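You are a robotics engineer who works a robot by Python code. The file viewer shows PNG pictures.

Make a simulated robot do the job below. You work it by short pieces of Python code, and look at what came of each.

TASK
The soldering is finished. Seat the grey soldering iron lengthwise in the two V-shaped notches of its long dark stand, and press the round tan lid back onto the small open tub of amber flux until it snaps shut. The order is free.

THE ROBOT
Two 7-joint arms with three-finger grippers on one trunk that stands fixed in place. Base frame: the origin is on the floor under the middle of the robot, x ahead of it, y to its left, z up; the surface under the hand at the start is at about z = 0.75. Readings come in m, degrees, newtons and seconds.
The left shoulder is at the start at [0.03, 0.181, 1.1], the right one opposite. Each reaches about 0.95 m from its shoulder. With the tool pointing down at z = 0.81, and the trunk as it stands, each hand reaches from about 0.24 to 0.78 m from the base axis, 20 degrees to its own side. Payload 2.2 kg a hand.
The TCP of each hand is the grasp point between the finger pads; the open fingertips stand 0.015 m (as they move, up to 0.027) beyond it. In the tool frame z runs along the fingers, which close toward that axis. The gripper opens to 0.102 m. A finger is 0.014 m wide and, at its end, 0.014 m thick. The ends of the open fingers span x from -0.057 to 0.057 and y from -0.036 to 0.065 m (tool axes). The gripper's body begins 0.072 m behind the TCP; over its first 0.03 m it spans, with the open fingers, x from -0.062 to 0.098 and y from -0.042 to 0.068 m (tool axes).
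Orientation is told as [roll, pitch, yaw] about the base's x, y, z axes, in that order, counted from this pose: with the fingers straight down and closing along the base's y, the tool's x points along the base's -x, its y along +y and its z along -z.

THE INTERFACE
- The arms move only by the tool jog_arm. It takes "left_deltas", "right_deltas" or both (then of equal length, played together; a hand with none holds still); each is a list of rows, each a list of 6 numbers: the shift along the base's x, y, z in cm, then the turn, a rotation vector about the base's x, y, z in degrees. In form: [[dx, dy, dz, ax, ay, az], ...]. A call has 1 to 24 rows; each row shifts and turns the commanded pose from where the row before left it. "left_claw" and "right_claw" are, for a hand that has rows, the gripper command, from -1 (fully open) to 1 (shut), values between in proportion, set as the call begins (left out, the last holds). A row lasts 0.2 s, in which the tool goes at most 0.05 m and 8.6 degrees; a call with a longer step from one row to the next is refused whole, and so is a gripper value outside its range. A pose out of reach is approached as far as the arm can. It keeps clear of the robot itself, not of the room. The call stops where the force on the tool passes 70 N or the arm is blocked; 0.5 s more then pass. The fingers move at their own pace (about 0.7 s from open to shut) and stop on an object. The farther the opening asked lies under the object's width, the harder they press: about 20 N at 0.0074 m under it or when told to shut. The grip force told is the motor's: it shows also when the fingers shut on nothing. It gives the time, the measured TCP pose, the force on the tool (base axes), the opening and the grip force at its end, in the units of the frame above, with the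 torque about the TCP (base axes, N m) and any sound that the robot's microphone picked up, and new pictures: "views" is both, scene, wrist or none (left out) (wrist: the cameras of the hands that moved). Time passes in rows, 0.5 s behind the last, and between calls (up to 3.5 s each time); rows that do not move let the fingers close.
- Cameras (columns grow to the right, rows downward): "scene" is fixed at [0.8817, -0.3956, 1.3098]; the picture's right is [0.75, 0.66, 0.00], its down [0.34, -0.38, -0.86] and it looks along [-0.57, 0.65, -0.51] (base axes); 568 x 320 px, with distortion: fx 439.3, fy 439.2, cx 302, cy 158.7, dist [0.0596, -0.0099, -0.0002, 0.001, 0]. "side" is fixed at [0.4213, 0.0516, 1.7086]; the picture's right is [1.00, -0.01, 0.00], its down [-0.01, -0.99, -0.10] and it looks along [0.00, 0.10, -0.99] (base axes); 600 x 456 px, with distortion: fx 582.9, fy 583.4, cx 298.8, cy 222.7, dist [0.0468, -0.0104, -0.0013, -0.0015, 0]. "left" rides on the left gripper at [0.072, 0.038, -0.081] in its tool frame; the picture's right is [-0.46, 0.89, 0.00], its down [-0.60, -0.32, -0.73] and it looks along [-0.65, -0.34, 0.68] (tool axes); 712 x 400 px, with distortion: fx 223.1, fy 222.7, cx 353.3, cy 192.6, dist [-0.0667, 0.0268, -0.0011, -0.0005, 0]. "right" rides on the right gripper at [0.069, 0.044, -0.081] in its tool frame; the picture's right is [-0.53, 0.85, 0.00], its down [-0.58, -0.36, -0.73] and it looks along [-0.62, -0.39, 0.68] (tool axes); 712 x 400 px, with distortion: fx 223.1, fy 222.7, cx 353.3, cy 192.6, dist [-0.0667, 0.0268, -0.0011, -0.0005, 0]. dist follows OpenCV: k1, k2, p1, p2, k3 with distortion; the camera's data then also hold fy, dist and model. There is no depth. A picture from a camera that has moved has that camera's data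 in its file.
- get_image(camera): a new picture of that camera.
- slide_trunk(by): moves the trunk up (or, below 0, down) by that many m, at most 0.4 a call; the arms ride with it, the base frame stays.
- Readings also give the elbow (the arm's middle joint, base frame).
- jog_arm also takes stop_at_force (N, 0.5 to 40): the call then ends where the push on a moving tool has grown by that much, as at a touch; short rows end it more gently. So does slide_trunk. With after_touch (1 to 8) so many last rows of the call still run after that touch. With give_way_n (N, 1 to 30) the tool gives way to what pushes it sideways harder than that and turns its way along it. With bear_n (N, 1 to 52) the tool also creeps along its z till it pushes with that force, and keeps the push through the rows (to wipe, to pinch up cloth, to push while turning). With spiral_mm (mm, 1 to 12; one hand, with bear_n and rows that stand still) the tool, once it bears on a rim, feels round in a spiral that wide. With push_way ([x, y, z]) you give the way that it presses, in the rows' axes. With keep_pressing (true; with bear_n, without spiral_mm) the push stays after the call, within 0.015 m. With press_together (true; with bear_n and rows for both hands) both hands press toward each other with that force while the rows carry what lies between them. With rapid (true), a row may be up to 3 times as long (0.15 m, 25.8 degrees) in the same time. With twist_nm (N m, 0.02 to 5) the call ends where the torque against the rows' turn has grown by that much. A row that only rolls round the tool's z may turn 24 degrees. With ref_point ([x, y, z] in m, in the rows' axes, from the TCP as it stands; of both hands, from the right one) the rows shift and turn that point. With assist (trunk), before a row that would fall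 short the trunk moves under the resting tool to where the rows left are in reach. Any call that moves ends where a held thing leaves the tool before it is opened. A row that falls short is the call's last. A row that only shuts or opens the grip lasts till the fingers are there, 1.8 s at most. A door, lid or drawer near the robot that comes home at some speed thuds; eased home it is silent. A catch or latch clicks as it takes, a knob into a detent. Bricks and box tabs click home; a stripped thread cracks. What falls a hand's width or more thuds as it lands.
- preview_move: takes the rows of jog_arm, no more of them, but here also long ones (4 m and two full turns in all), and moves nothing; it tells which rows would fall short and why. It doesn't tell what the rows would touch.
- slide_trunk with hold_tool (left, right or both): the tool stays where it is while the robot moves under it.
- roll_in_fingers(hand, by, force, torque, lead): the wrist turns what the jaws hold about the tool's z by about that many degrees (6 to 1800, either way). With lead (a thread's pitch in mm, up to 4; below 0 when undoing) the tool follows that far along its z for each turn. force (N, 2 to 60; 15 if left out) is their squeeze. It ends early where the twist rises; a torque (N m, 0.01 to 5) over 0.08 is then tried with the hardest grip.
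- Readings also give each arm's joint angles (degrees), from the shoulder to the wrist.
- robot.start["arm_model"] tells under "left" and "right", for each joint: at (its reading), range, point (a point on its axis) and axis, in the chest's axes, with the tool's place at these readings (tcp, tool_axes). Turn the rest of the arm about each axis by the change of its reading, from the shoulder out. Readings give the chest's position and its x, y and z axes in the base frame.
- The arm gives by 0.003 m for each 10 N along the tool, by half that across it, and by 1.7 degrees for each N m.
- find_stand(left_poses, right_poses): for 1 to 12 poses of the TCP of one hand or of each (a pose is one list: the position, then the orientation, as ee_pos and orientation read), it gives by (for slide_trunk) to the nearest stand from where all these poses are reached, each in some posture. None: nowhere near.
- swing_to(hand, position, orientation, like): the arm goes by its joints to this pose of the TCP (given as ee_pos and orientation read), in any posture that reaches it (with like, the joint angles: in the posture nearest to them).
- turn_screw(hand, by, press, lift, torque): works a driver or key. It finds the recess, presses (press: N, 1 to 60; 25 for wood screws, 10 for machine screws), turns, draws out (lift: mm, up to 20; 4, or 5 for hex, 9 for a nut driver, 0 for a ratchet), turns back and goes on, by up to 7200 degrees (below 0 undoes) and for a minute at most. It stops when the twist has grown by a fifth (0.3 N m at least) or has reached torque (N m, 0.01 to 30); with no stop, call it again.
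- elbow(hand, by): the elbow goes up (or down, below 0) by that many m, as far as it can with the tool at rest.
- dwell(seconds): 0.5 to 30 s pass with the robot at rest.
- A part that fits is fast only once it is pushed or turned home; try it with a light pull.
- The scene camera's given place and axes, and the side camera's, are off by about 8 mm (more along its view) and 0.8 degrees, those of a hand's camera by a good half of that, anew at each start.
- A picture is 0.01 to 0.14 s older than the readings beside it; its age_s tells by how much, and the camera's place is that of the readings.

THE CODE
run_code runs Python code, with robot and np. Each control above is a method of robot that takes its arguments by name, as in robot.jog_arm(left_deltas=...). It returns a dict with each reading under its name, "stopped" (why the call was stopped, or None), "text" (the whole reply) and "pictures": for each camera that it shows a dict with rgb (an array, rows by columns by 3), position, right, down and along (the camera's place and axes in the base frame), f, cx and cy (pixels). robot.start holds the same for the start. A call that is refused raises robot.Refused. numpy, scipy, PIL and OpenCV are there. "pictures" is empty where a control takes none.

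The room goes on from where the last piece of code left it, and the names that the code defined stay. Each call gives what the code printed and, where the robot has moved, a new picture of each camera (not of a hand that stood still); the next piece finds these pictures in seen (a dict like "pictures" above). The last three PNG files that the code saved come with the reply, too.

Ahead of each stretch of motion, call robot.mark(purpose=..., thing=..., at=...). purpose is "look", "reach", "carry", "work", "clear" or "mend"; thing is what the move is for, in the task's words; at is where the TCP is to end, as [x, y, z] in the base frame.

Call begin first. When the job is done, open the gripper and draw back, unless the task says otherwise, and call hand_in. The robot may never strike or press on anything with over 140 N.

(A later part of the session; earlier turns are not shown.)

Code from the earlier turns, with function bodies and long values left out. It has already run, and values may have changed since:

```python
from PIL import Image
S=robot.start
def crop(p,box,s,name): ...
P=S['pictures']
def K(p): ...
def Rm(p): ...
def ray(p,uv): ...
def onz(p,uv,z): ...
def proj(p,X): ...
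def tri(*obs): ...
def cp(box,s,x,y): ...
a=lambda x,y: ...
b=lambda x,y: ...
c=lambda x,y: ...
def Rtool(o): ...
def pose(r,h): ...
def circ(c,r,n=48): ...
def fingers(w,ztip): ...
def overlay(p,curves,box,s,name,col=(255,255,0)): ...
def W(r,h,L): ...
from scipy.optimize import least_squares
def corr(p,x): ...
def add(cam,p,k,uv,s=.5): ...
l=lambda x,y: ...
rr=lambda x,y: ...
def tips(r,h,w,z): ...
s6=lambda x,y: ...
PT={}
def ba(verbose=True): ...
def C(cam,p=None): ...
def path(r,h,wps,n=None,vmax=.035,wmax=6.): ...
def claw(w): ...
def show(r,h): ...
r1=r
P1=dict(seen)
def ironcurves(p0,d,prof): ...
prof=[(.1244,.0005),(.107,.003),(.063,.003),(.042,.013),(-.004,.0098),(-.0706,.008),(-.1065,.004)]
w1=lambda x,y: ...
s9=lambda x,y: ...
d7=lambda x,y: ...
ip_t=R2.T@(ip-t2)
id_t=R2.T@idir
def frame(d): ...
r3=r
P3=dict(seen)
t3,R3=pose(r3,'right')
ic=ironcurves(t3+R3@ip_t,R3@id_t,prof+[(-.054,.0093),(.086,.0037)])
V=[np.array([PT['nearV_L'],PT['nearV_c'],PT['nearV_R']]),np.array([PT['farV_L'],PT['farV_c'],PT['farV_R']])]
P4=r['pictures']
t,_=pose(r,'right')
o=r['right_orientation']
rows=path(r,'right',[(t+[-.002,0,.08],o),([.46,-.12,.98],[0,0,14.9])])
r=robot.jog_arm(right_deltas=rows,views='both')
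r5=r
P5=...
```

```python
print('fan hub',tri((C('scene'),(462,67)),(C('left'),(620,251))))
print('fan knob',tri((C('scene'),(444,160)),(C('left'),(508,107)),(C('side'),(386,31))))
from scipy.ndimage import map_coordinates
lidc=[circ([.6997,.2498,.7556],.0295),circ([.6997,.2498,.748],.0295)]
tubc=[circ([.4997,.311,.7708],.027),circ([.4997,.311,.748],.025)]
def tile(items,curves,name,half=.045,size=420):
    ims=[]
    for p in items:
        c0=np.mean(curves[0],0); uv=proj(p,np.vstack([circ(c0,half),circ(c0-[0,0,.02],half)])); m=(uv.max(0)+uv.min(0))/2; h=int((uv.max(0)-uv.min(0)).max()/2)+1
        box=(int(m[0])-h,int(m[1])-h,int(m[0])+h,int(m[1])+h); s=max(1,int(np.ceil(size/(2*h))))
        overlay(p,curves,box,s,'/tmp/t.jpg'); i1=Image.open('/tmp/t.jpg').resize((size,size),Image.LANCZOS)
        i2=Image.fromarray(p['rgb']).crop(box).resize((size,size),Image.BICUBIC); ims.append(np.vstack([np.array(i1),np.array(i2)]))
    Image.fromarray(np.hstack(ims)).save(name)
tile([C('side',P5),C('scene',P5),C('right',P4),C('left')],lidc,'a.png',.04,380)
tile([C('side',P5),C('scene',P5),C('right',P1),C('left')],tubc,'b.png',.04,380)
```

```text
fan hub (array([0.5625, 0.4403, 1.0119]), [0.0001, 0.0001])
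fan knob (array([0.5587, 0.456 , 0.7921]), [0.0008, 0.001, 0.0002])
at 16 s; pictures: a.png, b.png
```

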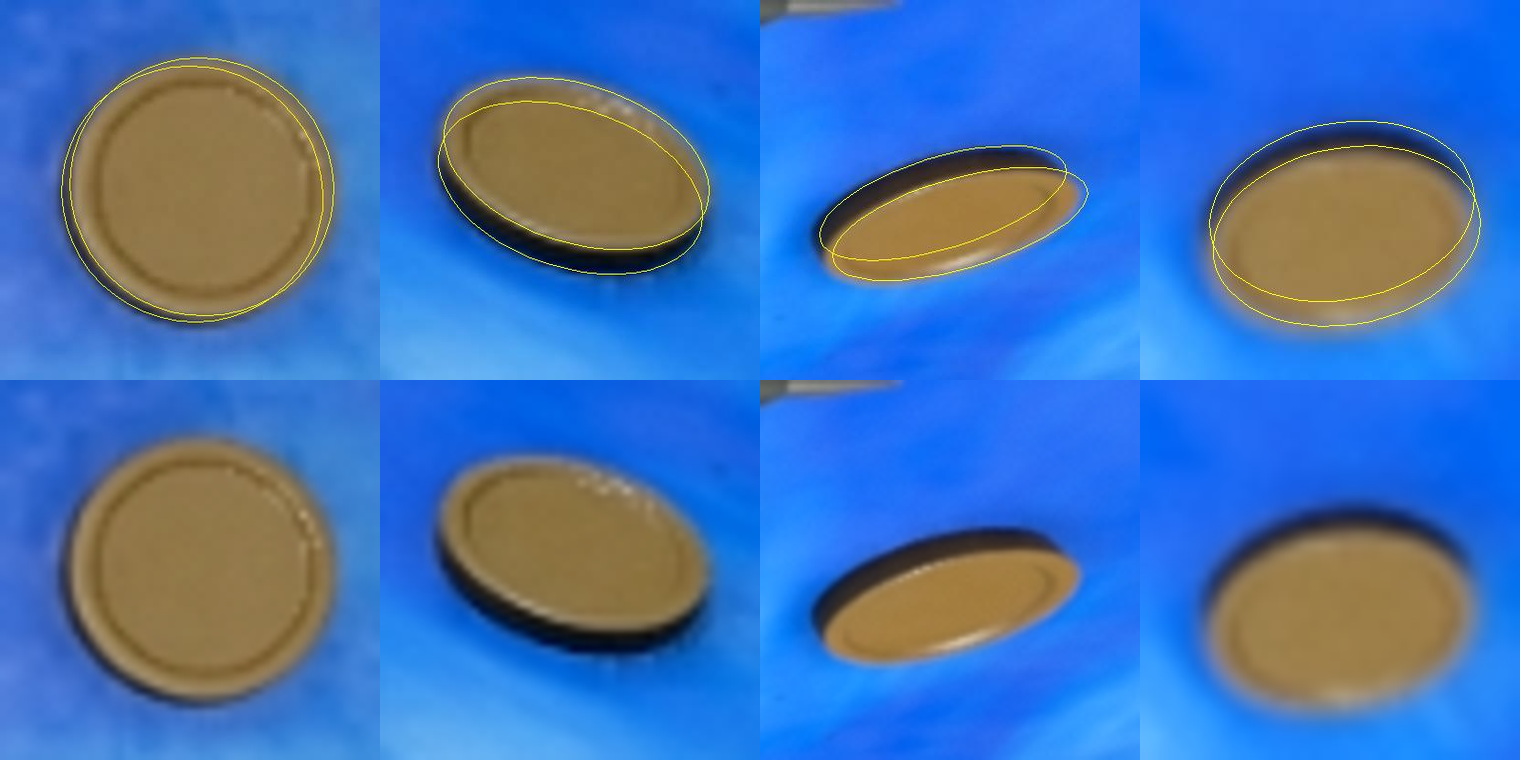

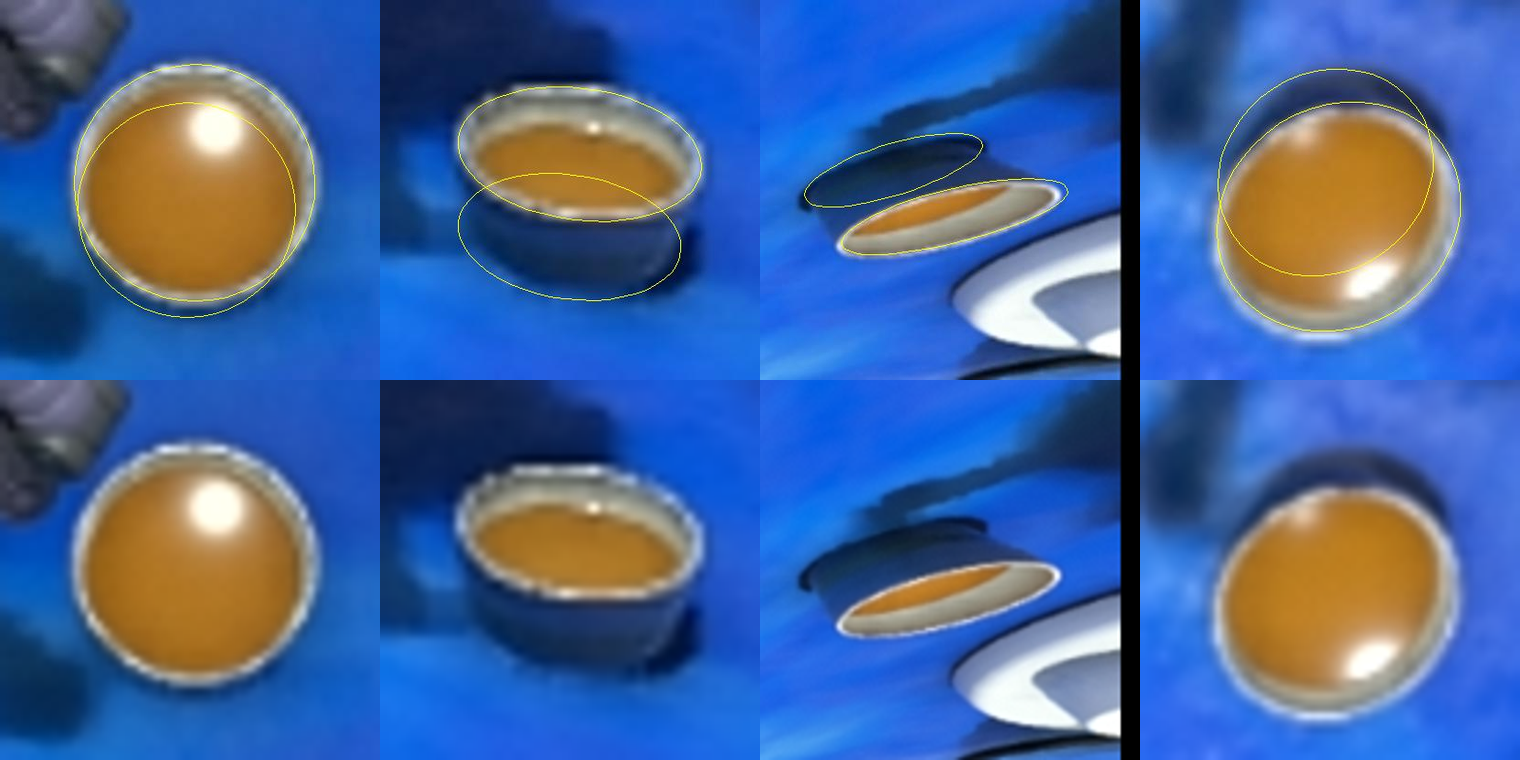

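```python
robot.mark(purpose="reach",thing="round tan lid",at=[.6997,.2495,.775])
print(r5['left_ee_pos'],r5['left_orientation'])
rows=path(r5,'left',[([.685,.251,.87],[0,0,0]),([.6997,.2495,.805],[0,0,0])],vmax=.04)
print(len(rows),np.linalg.norm(np.array(rows)[:,:3],axis=1).max())
r=robot.jog_arm(left_deltas=rows+[[0]*6]*2,left_claw=claw(.072),views='both'); show(r,'left'); r6=r
```

```text
[0.4026, 0.2898, 1.0159] [-0.2, 0.2, 0.0]
15 3.8286810563921865
stopped: None
{'left_ee_pos': [0.6984, 0.2489, 0.8054], 'left_orientation': [0.3, 0.1, 0.1], 'left_force': [-0.1, 0.4, 0.5], 'left_mean force': [-0.13, 0.09, 0.0], 'left_moment': [-0.01, -0.02, 0.0], 'left_grip_width': 0.0701, 'left_grip_force': 0.0, 'left_joint angles': [7.2, 63.9, 5.0, 52.9, -23.9, 57.9, 5.5], 'left_elbow': [0.3839, 0.2612, 1.1912], "left joints allow a turn about the tool's z of": [170.0, -160.0]}
['time: 20.1', "left joints allow a turn about the tool's z of: [170.0, -160.0]", 'trunk travel left (down, up): [-0.184, 0.356]', 'chest position: [0.0048, -0.0, 1.0983]']
at 20 s; pictures: scene, left, side
```

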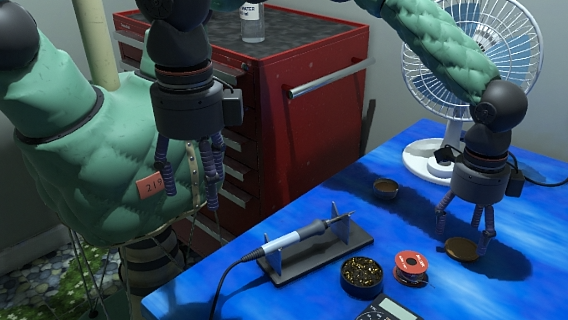

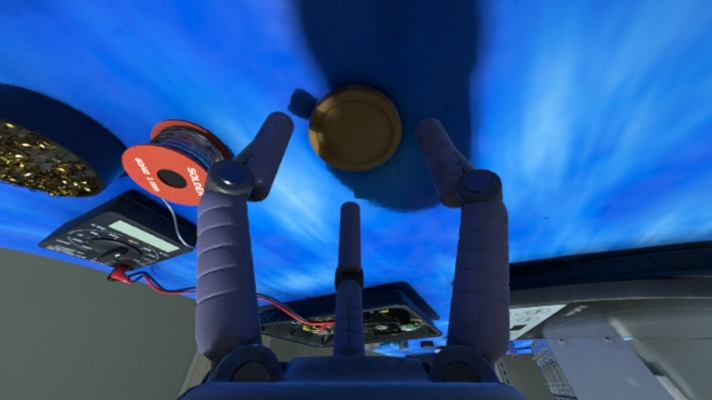

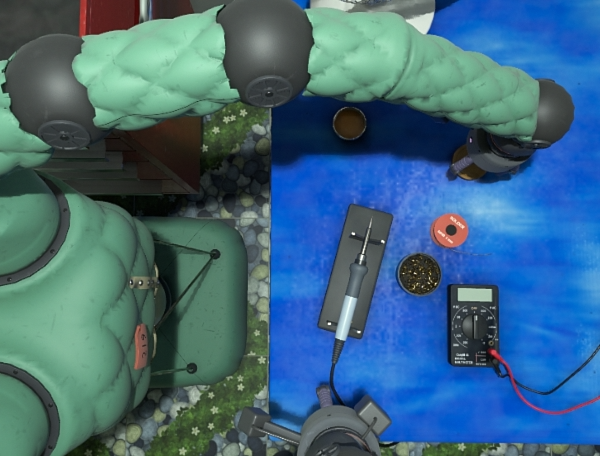

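```python
P6=dict(seen)
def br(p,g=.6):
    q=dict(p); q['rgb']=(255*(p['rgb']/255.)**g).astype(np.uint8); return q
fl=W(r6,'left',fingers(.072,.0234))
overlay(br(C('left',P6)),lidc+fl,(190,70,520,300),4,'a.png')
overlay(br(C('scene',P6)),lidc+fl,(420,190,510,275),11,'b.png')
overlay(br(C('side',P6)),lidc+fl,(435,125,535,200),10,'c.png')
# finger linkage from the knuckle caps (right camera, finger at +y of the tool, cap plane x=+0.009)
def onplane(p,r_,h,uv,x=.009):
    t,R=pose(r_,h); o,d=ray(p,uv); o=R.T@(o-t); d=R.T@d; return o+d*(x-o[0])/d[0]
print(onplane(C('right'),S,'right',cp((130,80),3,1216,245)),onplane(C('right',P1),r1,'right',w1(1075,303)),onplane(C('right',P3),r3,'right',cp((150,50),3,778,388)),onplane(C('right'),S,'right',cp((130,80),3,968,785)))
print(onplane(C('left'),S,'left',cp((120,80),3,1280,326)),onplane(C('left',P6),r6,'left',(479,183)),onplane(C('left',P6),r6,'left',(459,374)))
```

```text
[ 0.009   0.0646 -0.0346] [ 0.009   0.0473 -0.0264] [ 0.009   0.0298 -0.0235] [ 0.009   0.0306 -0.0733]
[ 0.009   0.0645 -0.0357] [ 0.009   0.0515 -0.0272] [ 0.009   0.0313 -0.0742]
at 20 s; pictures: a.png, b.png, c.png
```

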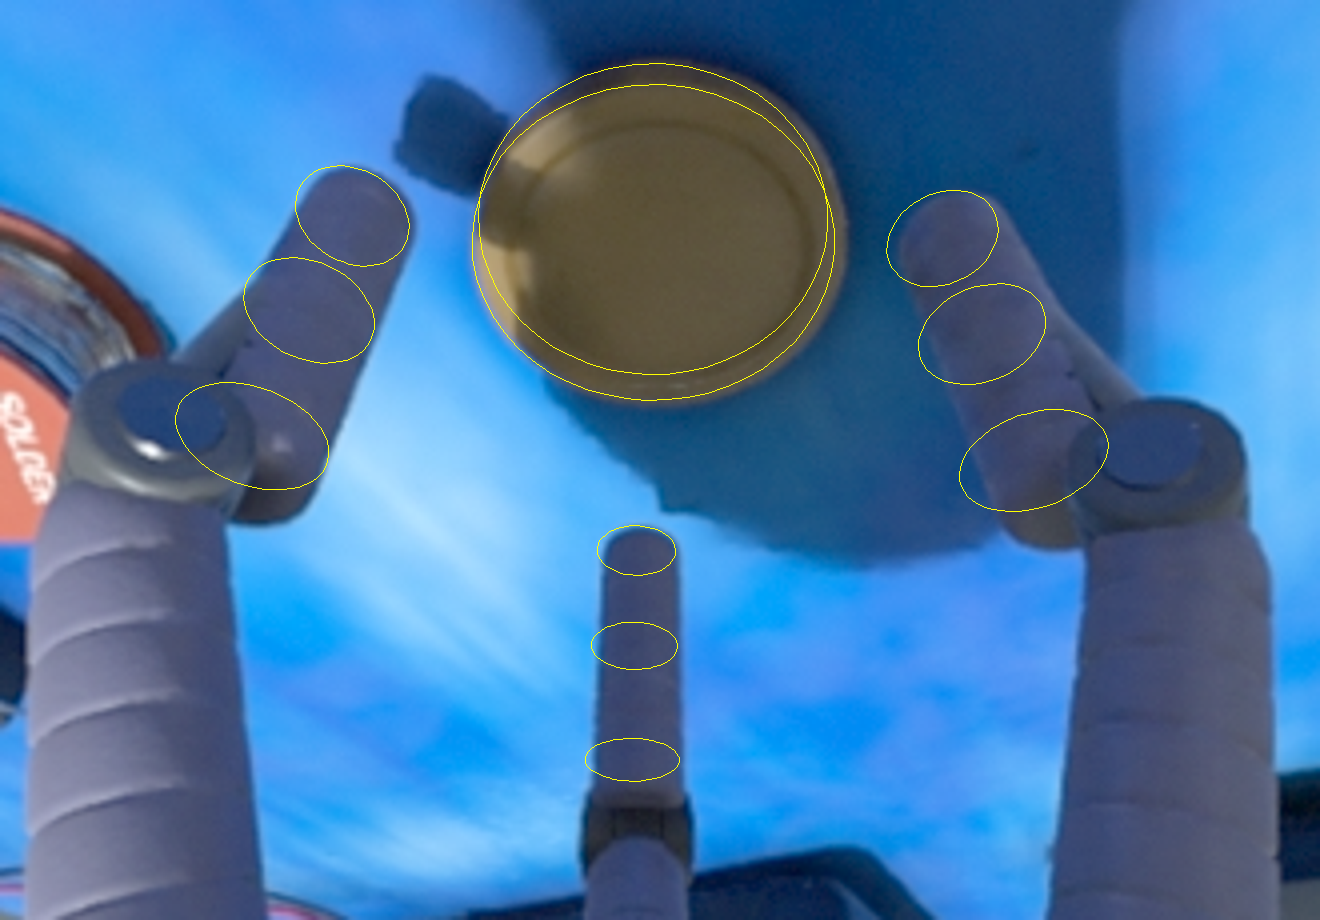

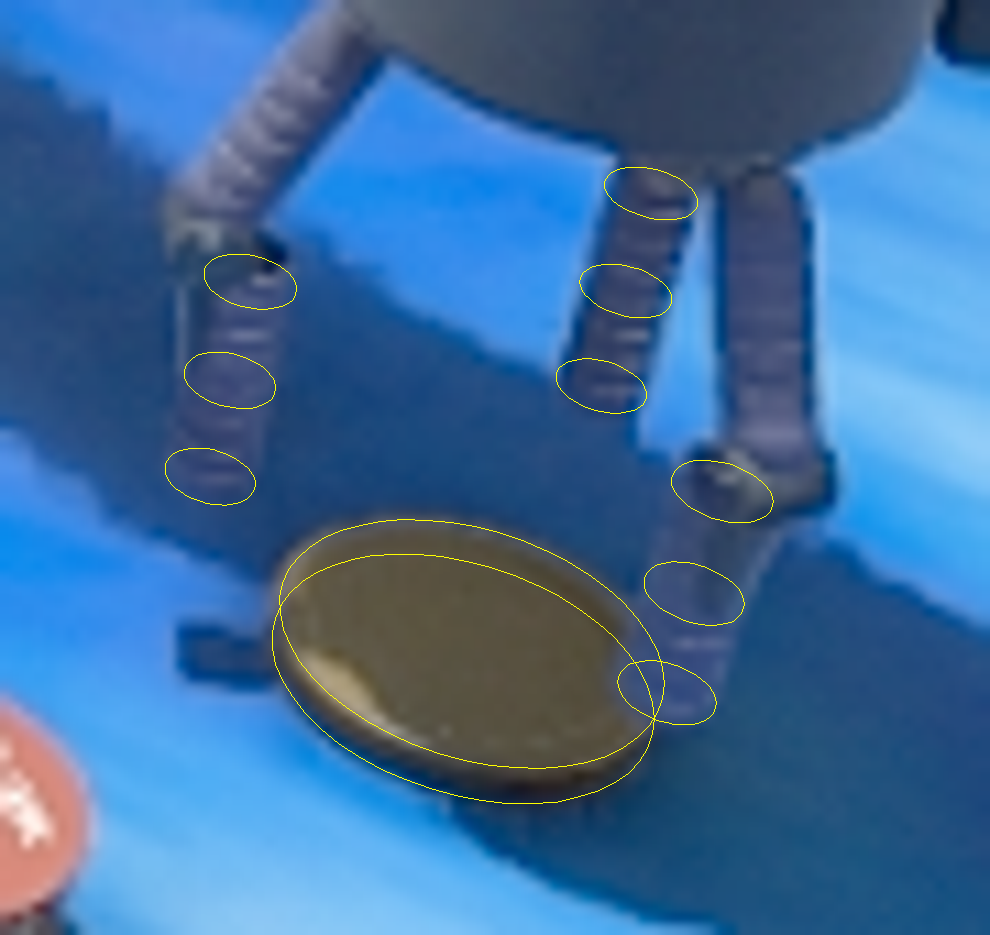

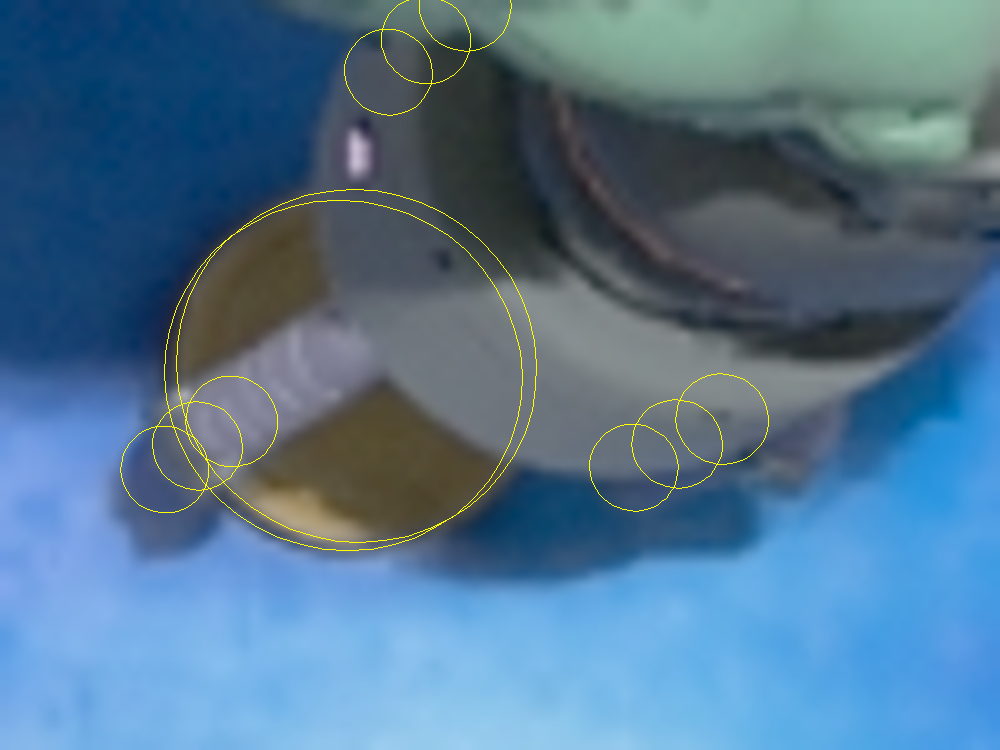

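```python
robot.mark(purpose="reach",thing="round tan lid",at=[.7002,.2503,.775])
rows=[[.04,.04,-.5,-.07,0,0]]*3+[[0,0,-.5,0,0,0]]*2+[[0,0,-.3,0,0,0]]+[[0,0,-.1,0,0,0]]*10
r=robot.jog_arm(left_deltas=rows,stop_at_force=3,views='wrist'); show(r,'left'); r7=r
```

```text
stopped: stopped in row 14 (left hand): the force on the tool changed by as much as was asked; the commanded pose now lies on the row's line, as far along as the tool got
{'left_ee_pos': [0.699, 0.2509, 0.7739], 'left_orientation': [-0.1, 0.0, -0.1], 'left_force': [-0.1, -0.6, 0.7], 'left_moment': [0.01, -0.01, 0.02], 'left_grip_width': 0.0695, 'left_grip_force': 0.1, 'left_joint angles': [8.4, 67.0, 5.4, 50.8, -23.9, 55.9, 4.9], 'left_elbow': [0.3881, 0.2649, 1.1691], "left joints allow a turn about the tool's z of": [170.0, -170.0]}
['time: 23.5', "left joints allow a turn about the tool's z of: [170.0, -170.0]", 'trunk travel left (down, up): [-0.184, 0.356]', 'chest position: [0.0048, -0.0, 1.0982]', "stopped in row 14 (left hand): the force on the tool changed by as much as was asked; the commanded pose now lies on the row's line, as far along as the tool got"]
at 23 s; pictures: scene, left, side
```

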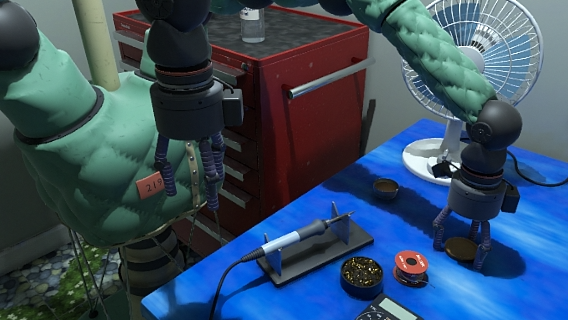

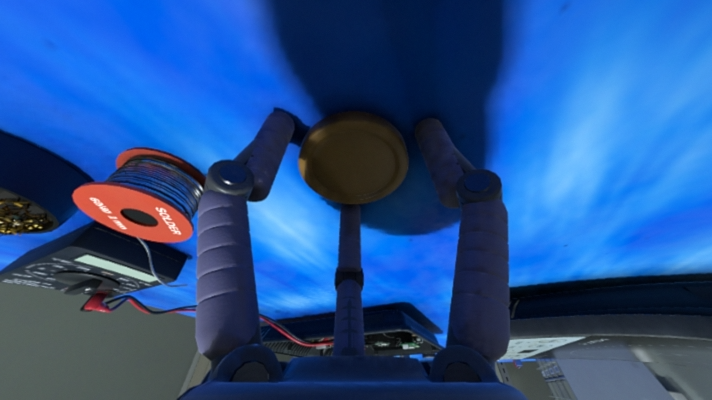

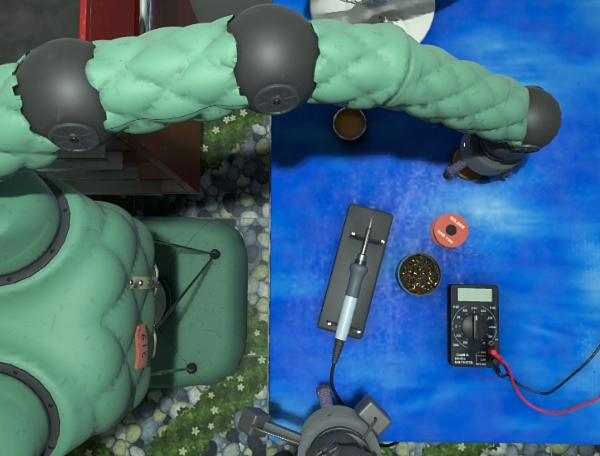

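```python
P7=dict(seen)
r=robot.jog_arm(left_deltas=[[.05,0,.21,0,0,0]]+[[0]*6]*3,left_claw=1,views='both'); show(r,'left'); r8=r
P8=r['pictures']; t8,R8=pose(r8,'left')
lidc=[circ([t8[0],t8[1],.7575],.0297),circ([t8[0],t8[1],.7503],.0297)]
overlay(br(C('left',P8)),lidc,(230,80,480,260),5,'a.png')
overlay(br(C('scene',P8)),lidc,(420,200,510,285),11,'b.png')
```

```text
stopped: None
{'left_ee_pos': [0.6995, 0.2491, 0.776], 'left_orientation': [-0.1, 0.2, 0.0], 'left_force': [0.2, -0.3, 0.3], 'left_mean force': [-0.13, 0.45, 0.36], 'left_moment': [0.0, -0.01, 0.01], 'left_grip_width': 0.059, 'left_grip_force': 19.5, 'left_joint angles': [8.2, 67.3, 5.1, 50.4, -23.9, 56.6, 4.9], 'left_elbow': [0.3889, 0.261, 1.1709], "left joints allow a turn about the tool's z of": [170.0, -170.0]}
['time: 24.7', "left joints allow a turn about the tool's z of: [170.0, -170.0]", 'trunk travel left (down, up): [-0.184, 0.356]', 'chest position: [0.0049, -0.0, 1.0983]']
at 25 s; pictures: scene, left, side, a.png, b.png
```

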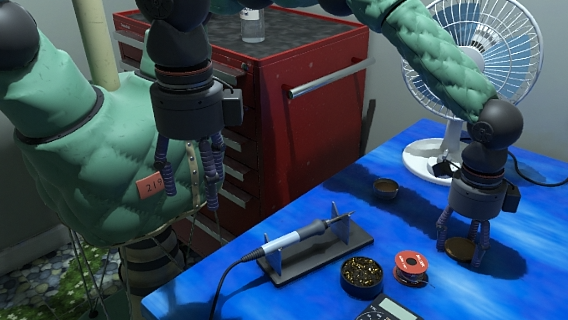

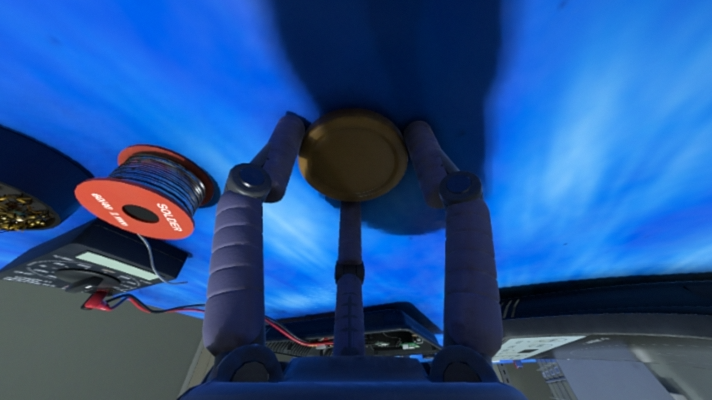

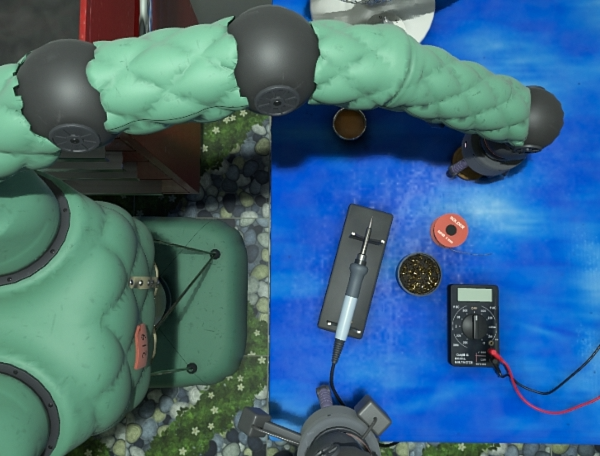

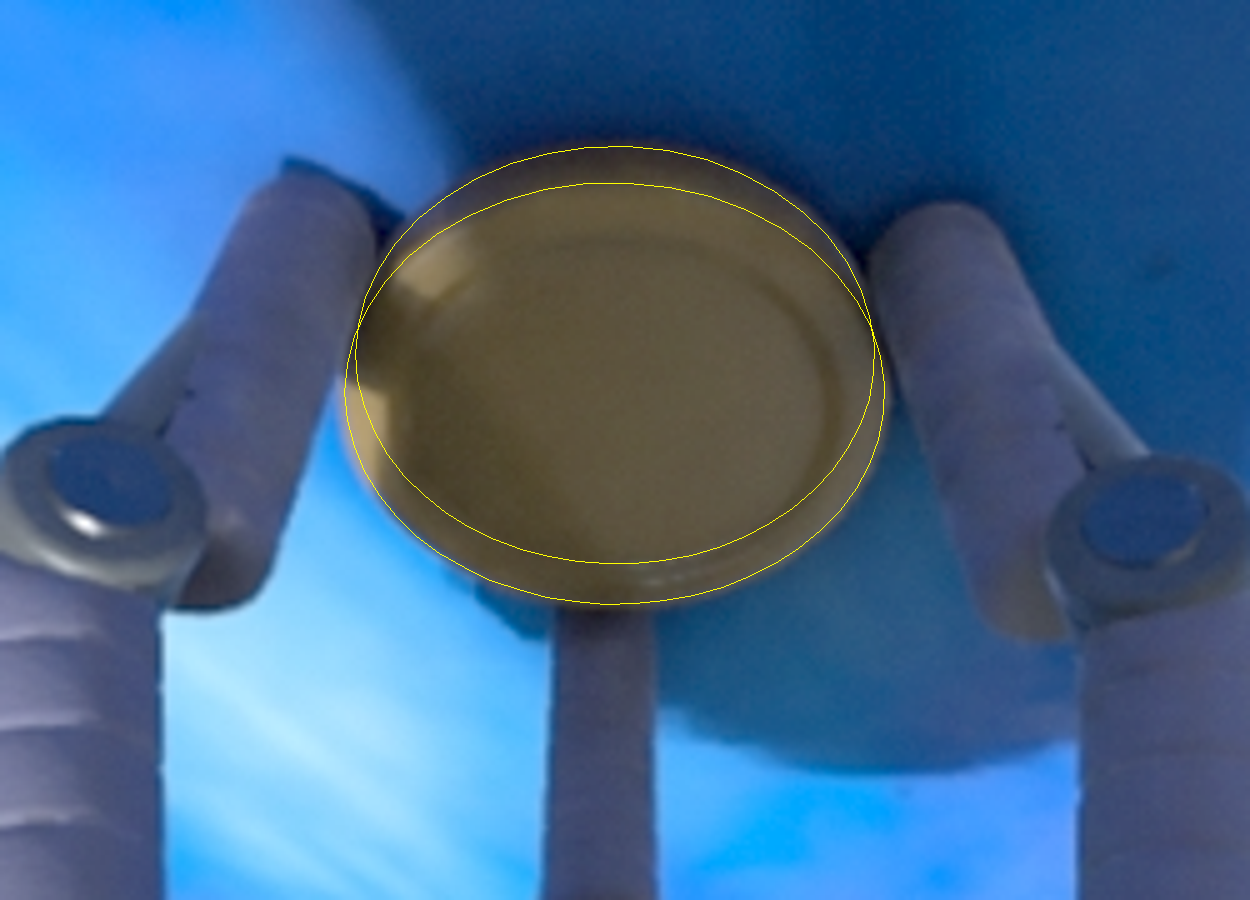

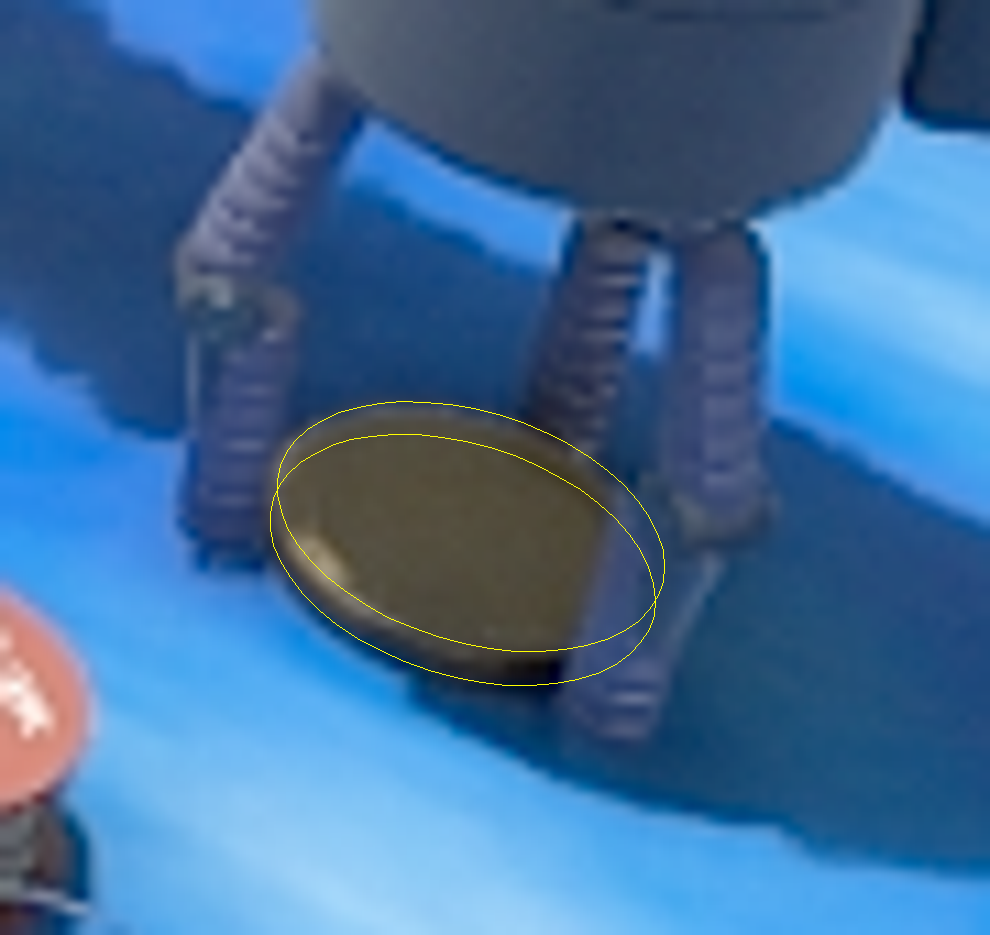

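```python
robot.mark(purpose="carry",thing="round tan lid",at=[.4997,.3107,.797])
rows=path(r8,'left',[(t8+[0,0,.04],[0,0,0]),(t8+[-.05,.015,.08],[0,0,0]),([.52,.3045,.86],[0,0,0]),([.4997,.3107,.838],[0,0,0])],vmax=.03)
print(len(rows))
r=robot.jog_arm(left_deltas=rows+[[0]*6]*2,views='both'); show(r,'left'); r9=r
```

```text
14
stopped: None
{'left_ee_pos': [0.5002, 0.3123, 0.8393], 'left_orientation': [-0.1, -0.2, 0.0], 'left_force': [-0.8, 0.3, 0.3], 'left_mean force': [-0.11, 0.21, -0.05], 'left_moment': [0.02, 0.0, 0.05], 'left_grip_width': 0.059, 'left_grip_force': 19.6, 'left_joint angles': [16.0, 25.8, 21.3, 95.6, -33.7, 36.1, 11.3], 'left_elbow': [0.2642, 0.3356, 1.3267], "left joints allow a turn about the tool's z of": [180.0, -160.0]}
['time: 28.0', "left joints allow a turn about the tool's z of: [180.0, -160.0]", 'trunk travel left (down, up): [-0.184, 0.356]', 'chest position: [0.0023, 0.0008, 1.0991]']
at 28 s; pictures: scene, left, side
```

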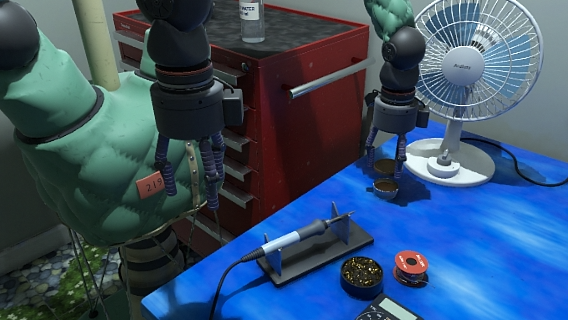

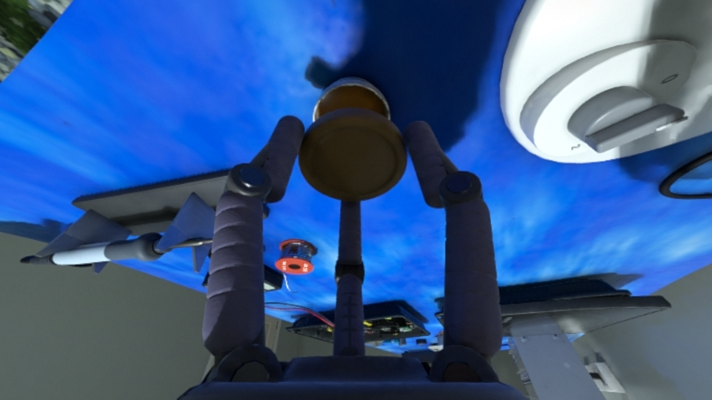

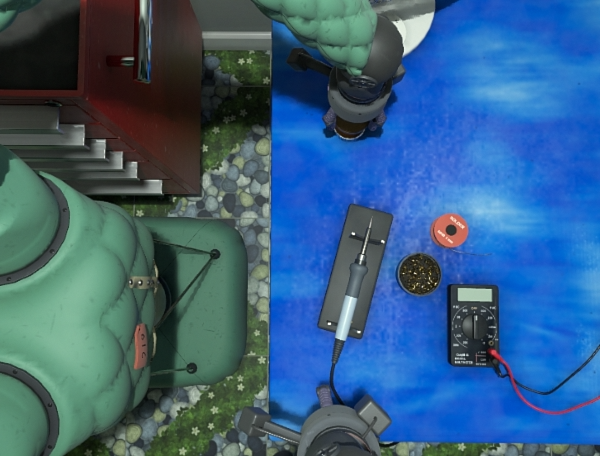

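```python
P9=dict(seen); t9,R9=pose(r9,'left')
# settled TCP from the camera's place in the later picture
off=R9.T@(r9['pictures']['left']['position']-t9); print(off, P9['left']['position']-R9@off)
lid9=W(r9,'left',[circ([0,0,.0185],.030),circ([0,0,.0257],.030)])
tubc=[circ([.4997,.311,.7715],.027),circ([.4997,.311,.7503],.025)]
overlay(br(C('left',P9)),lid9+tubc,(280,60,430,210),7,'a.png')
overlay(br(C('scene',P9)),lid9+tubc,(355,145,415,210),15,'b.png')
overlay(br(C('side',P9)),lid9+tubc,(320,90,385,150),15,'c.png')
```

```text
[ 0.0731  0.0371 -0.0807] [0.5002 0.3123 0.8393]
at 28 s; pictures: a.png, b.png, c.png
```

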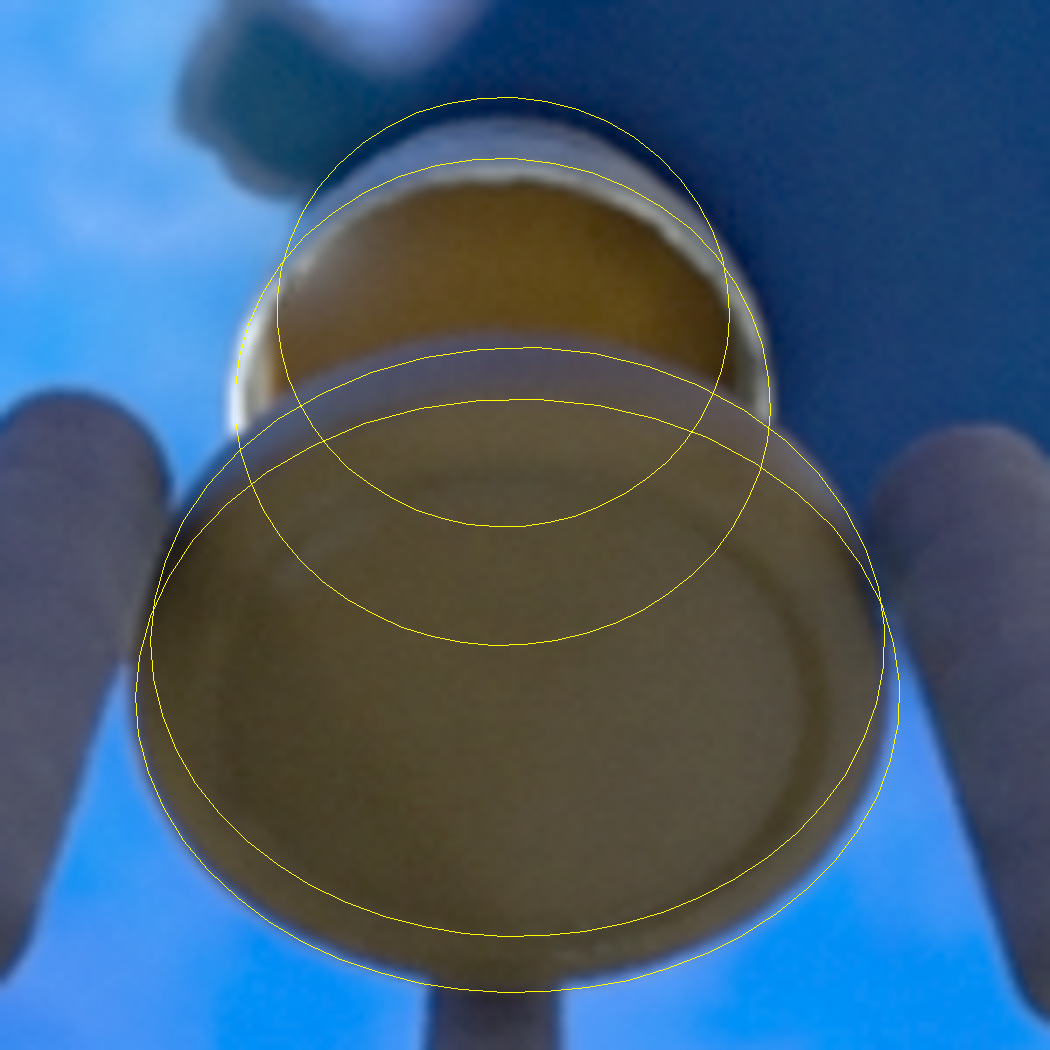

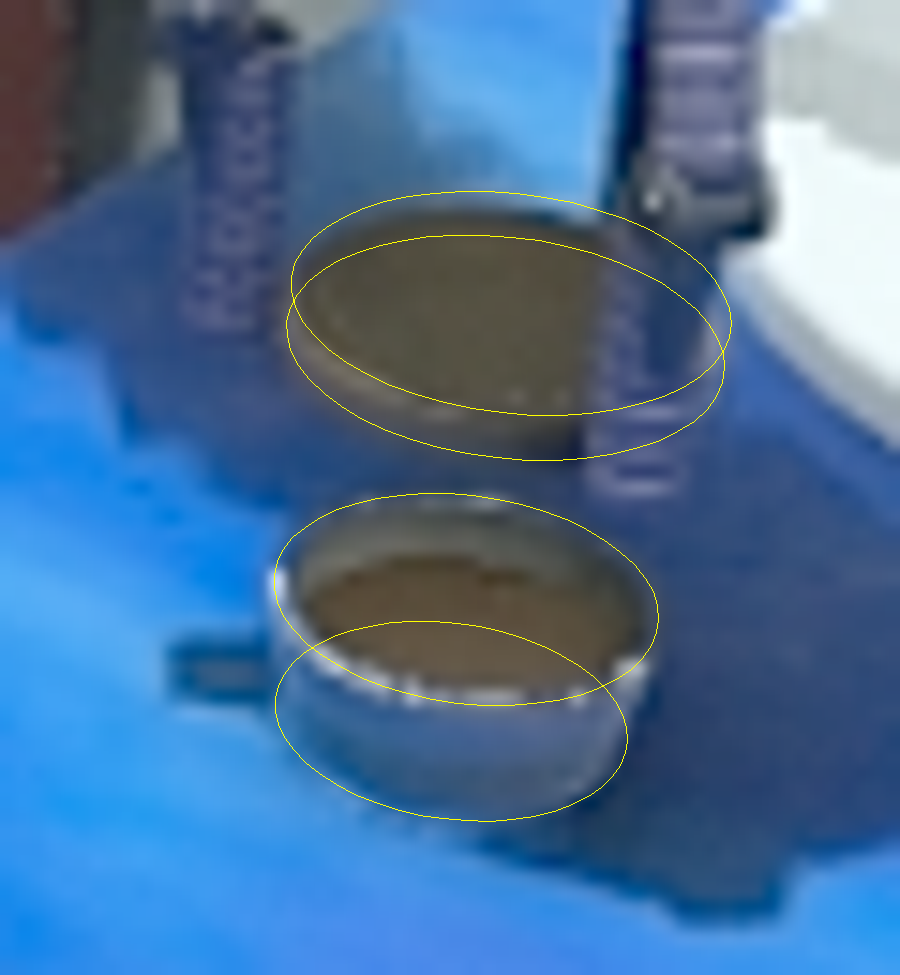

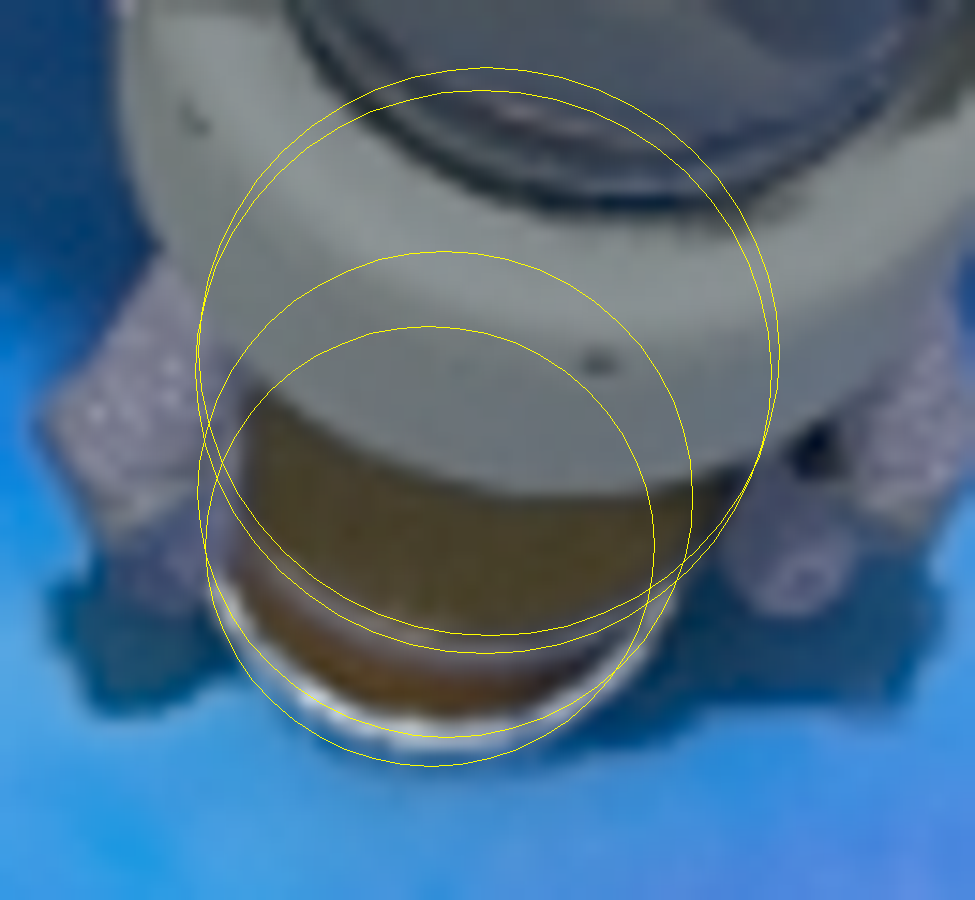

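```python
def avg(cam,n=6):
    ps=[robot.get_image(camera=cam)['pictures'][cam] for _ in range(n)]
    q=dict(ps[-1]); q['rgb']=np.mean([p['rgb'].astype(float) for p in ps],0).round().astype(np.uint8); return q
A9={k:avg(k) for k in('left','scene','side')}
for rr_,pp in((S,P),(r6,P6),(r7,P7),(r8,P8),(r9,P9)):
    t,R=pose(rr_,'left'); print('cam off',R.T@(pp['left']['position']-t))
def ridge(p,c0,r0,angs,mode='ridge',span=.004):
    im=p['rgb'].astype(float); out=[]
    ch={'ridge':im.min(2),'tan':im[...,2]-im[...,0]}[mode]
    rs=np.linspace(r0-span,r0+span,81)
    for an in np.radians(angs):
        X=np.array(c0)+np.outer(rs,[np.cos(an),np.sin(an),0]); uv=proj(p,X)
        v=map_coordinates(ch,[uv[:,1],uv[:,0]],order=3)
        i=np.argmax(v if mode=='ridge' else np.gradient(v)); out.append(X[i])
    return np.array(out)
def fitc(X,r=None):
    f=lambda q:np.hypot(X[:,0]-q[0],X[:,1]-q[1])-(r or q[2])
    s=least_squares(f,[.5,.311,.028] if X[0,0]<.6 else [.7,.25,.03],loss='soft_l1',f_scale=.0003); return s.x,round(float(np.std(s.fun)),5)
for z in(.7705,.7725):
    print('z',z); c0=[.4997,.311,z]
    print(' side',fitc(ridge(C('side',P5),c0,.027,range(0,360,8))))
    print(' scene',fitc(ridge(C('scene',P5),c0,.027,range(0,360,8))))
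    print(' left0',fitc(ridge(C('left'),c0,.027,range(0,360,8))))
    print(' right1',fitc(ridge(C('right',P1),c0,.027,range(0,360,8),span=.007)))
    X=ridge(C('left',A9),c0,.027,range(62,243,4)); print(' left9',fitc(X),fitc(X,.0268))
print('lid on table, side',fitc(ridge(C('side',P5),[.6997,.2498,.7565],.03,range(-60,120,6),'tan')))
zt=.839-.0195
X=ridge(C('left',A9),[.4995,.311,zt],.03,list(range(-110,-48,3))+list(range(-12,50,3)),'tan',.003); print('lid top wrist',fitc(X),fitc(X,.030))
overlay(br(C('side',A9)),W({'left_ee_pos':[.4995,.311,.839],'left_orientation':[0,0,0]},'left',fingers(.06,.025)[::3]+[circ([0,0,.0257],.0303)]),(320,90,395,150),14,'a.png')
overlay(br(C('scene',A9)),W({'left_ee_pos':[.4995,.311,.839],'left_orientation':[0,0,0]},'left',fingers(.06,.025)+[circ([0,0,.0257],.0303)]),(355,135,415,210),14,'b.png')
```

```text
cam off [ 0.0725  0.037  -0.0807]
cam off [ 0.0719  0.0389 -0.0808]
cam off [ 0.0717  0.0369 -0.0826]
cam off [ 0.0725  0.0378 -0.081 ]
cam off [ 0.0731  0.0371 -0.0807]
z 0.7705
 side (array([0.4997, 0.311 , 0.0263]), 0.00019)
 scene (array([0.4992, 0.3118, 0.0257]), 0.00076)
 left0 (array([0.5008, 0.3099, 0.0263]), 0.00115)
 right1 (array([0.5022, 0.3117, 0.0263]), 0.00134)
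 left9 (array([0.501 , 0.3103, 0.027 ]), 0.00022) (array([0.5008, 0.3104, 0.028 ]), 0.00023)
z 0.7725
 side (array([0.4995, 0.3104, 0.0262]), 0.00019)
 scene (array([0.5007, 0.3091, 0.0256]), 0.00053)
 left0 (array([0.4998, 0.31  , 0.0262]), 0.00035)
 right1 (array([0.4988, 0.3068, 0.0258]), 0.00054)
 left9 (array([0.5   , 0.3108, 0.0267]), 0.00029) (array([0.5002, 0.3107, 0.028 ]), 0.00029)
lid on table, side (array([0.6996, 0.2494, 0.03  ]), 8e-05)
lid top wrist (array([0.5005, 0.3114, 0.0302]), 7e-05) (array([0.5008, 0.3112, 0.028 ]), 0.00011)
at 28 s; pictures: a.png, b.png
```

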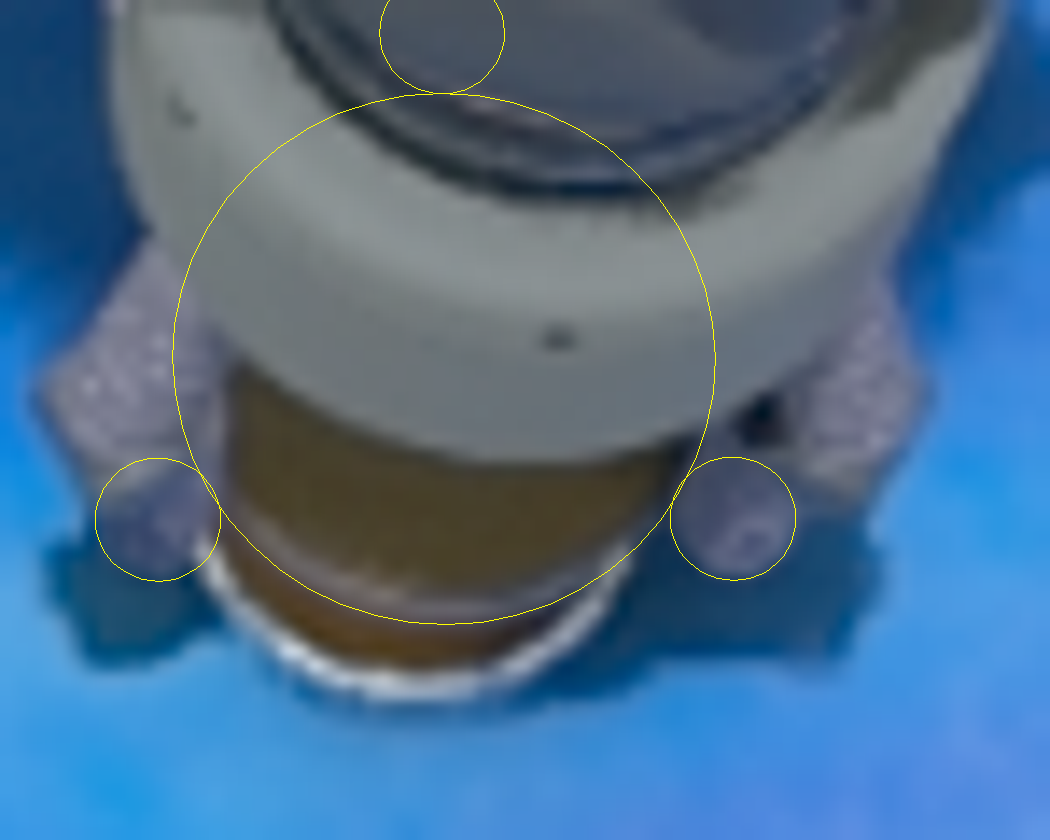

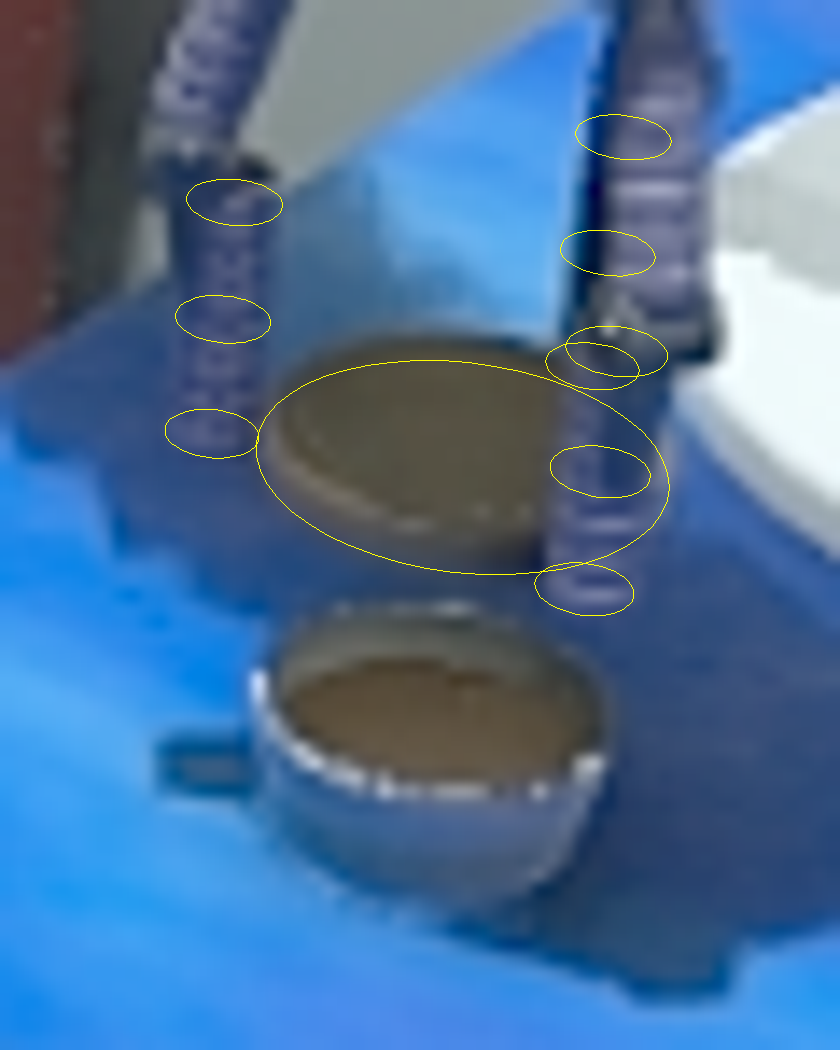

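```python
rows=[[.005,-.01,-.5,0,0,0]]*6+[[0,0,-.5,0,0,0],[0,0,-.3,0,0,0]]+[[0,0,-.1,0,0,0]]*12
r=robot.jog_arm(left_deltas=rows,stop_at_force=3,views='both'); show(r,'left'); r10=r
P10=r['pictures']
crop(br(P10['left']),(280,70,430,220),6,'a.png'); crop(br(P10['scene']),(355,150,415,210),14,'b.png')
```

```text
stopped: stopped in row 17 (left hand): the force on the tool changed by as much as was asked; the commanded pose now lies on the row's line, as far along as the tool got
{'left_ee_pos': [0.4999, 0.3121, 0.7945], 'left_orientation': [-0.1, -0.2, 0.0], 'left_force': [0.1, 0.0, 0.8], 'left_moment': [0.0, -0.04, 0.01], 'left_grip_width': 0.059, 'left_grip_force': 20.2, 'left_joint angles': [17.5, 30.0, 23.6, 92.9, -37.3, 32.5, 14.0], 'left_elbow': [0.2837, 0.3422, 1.3009], "left joints allow a turn about the tool's z of": [190.0, -160.0]}
['time: 31.8', "left joints allow a turn about the tool's z of: [190.0, -160.0]", 'trunk travel left (down, up): [-0.184, 0.356]', 'chest position: [0.0024, 0.0008, 1.099]', "stopped in row 17 (left hand): the force on the tool changed by as much as was asked; the commanded pose now lies on the row's line, as far along as the tool got"]
at 32 s; pictures: scene, left, side, a.png, b.png
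```

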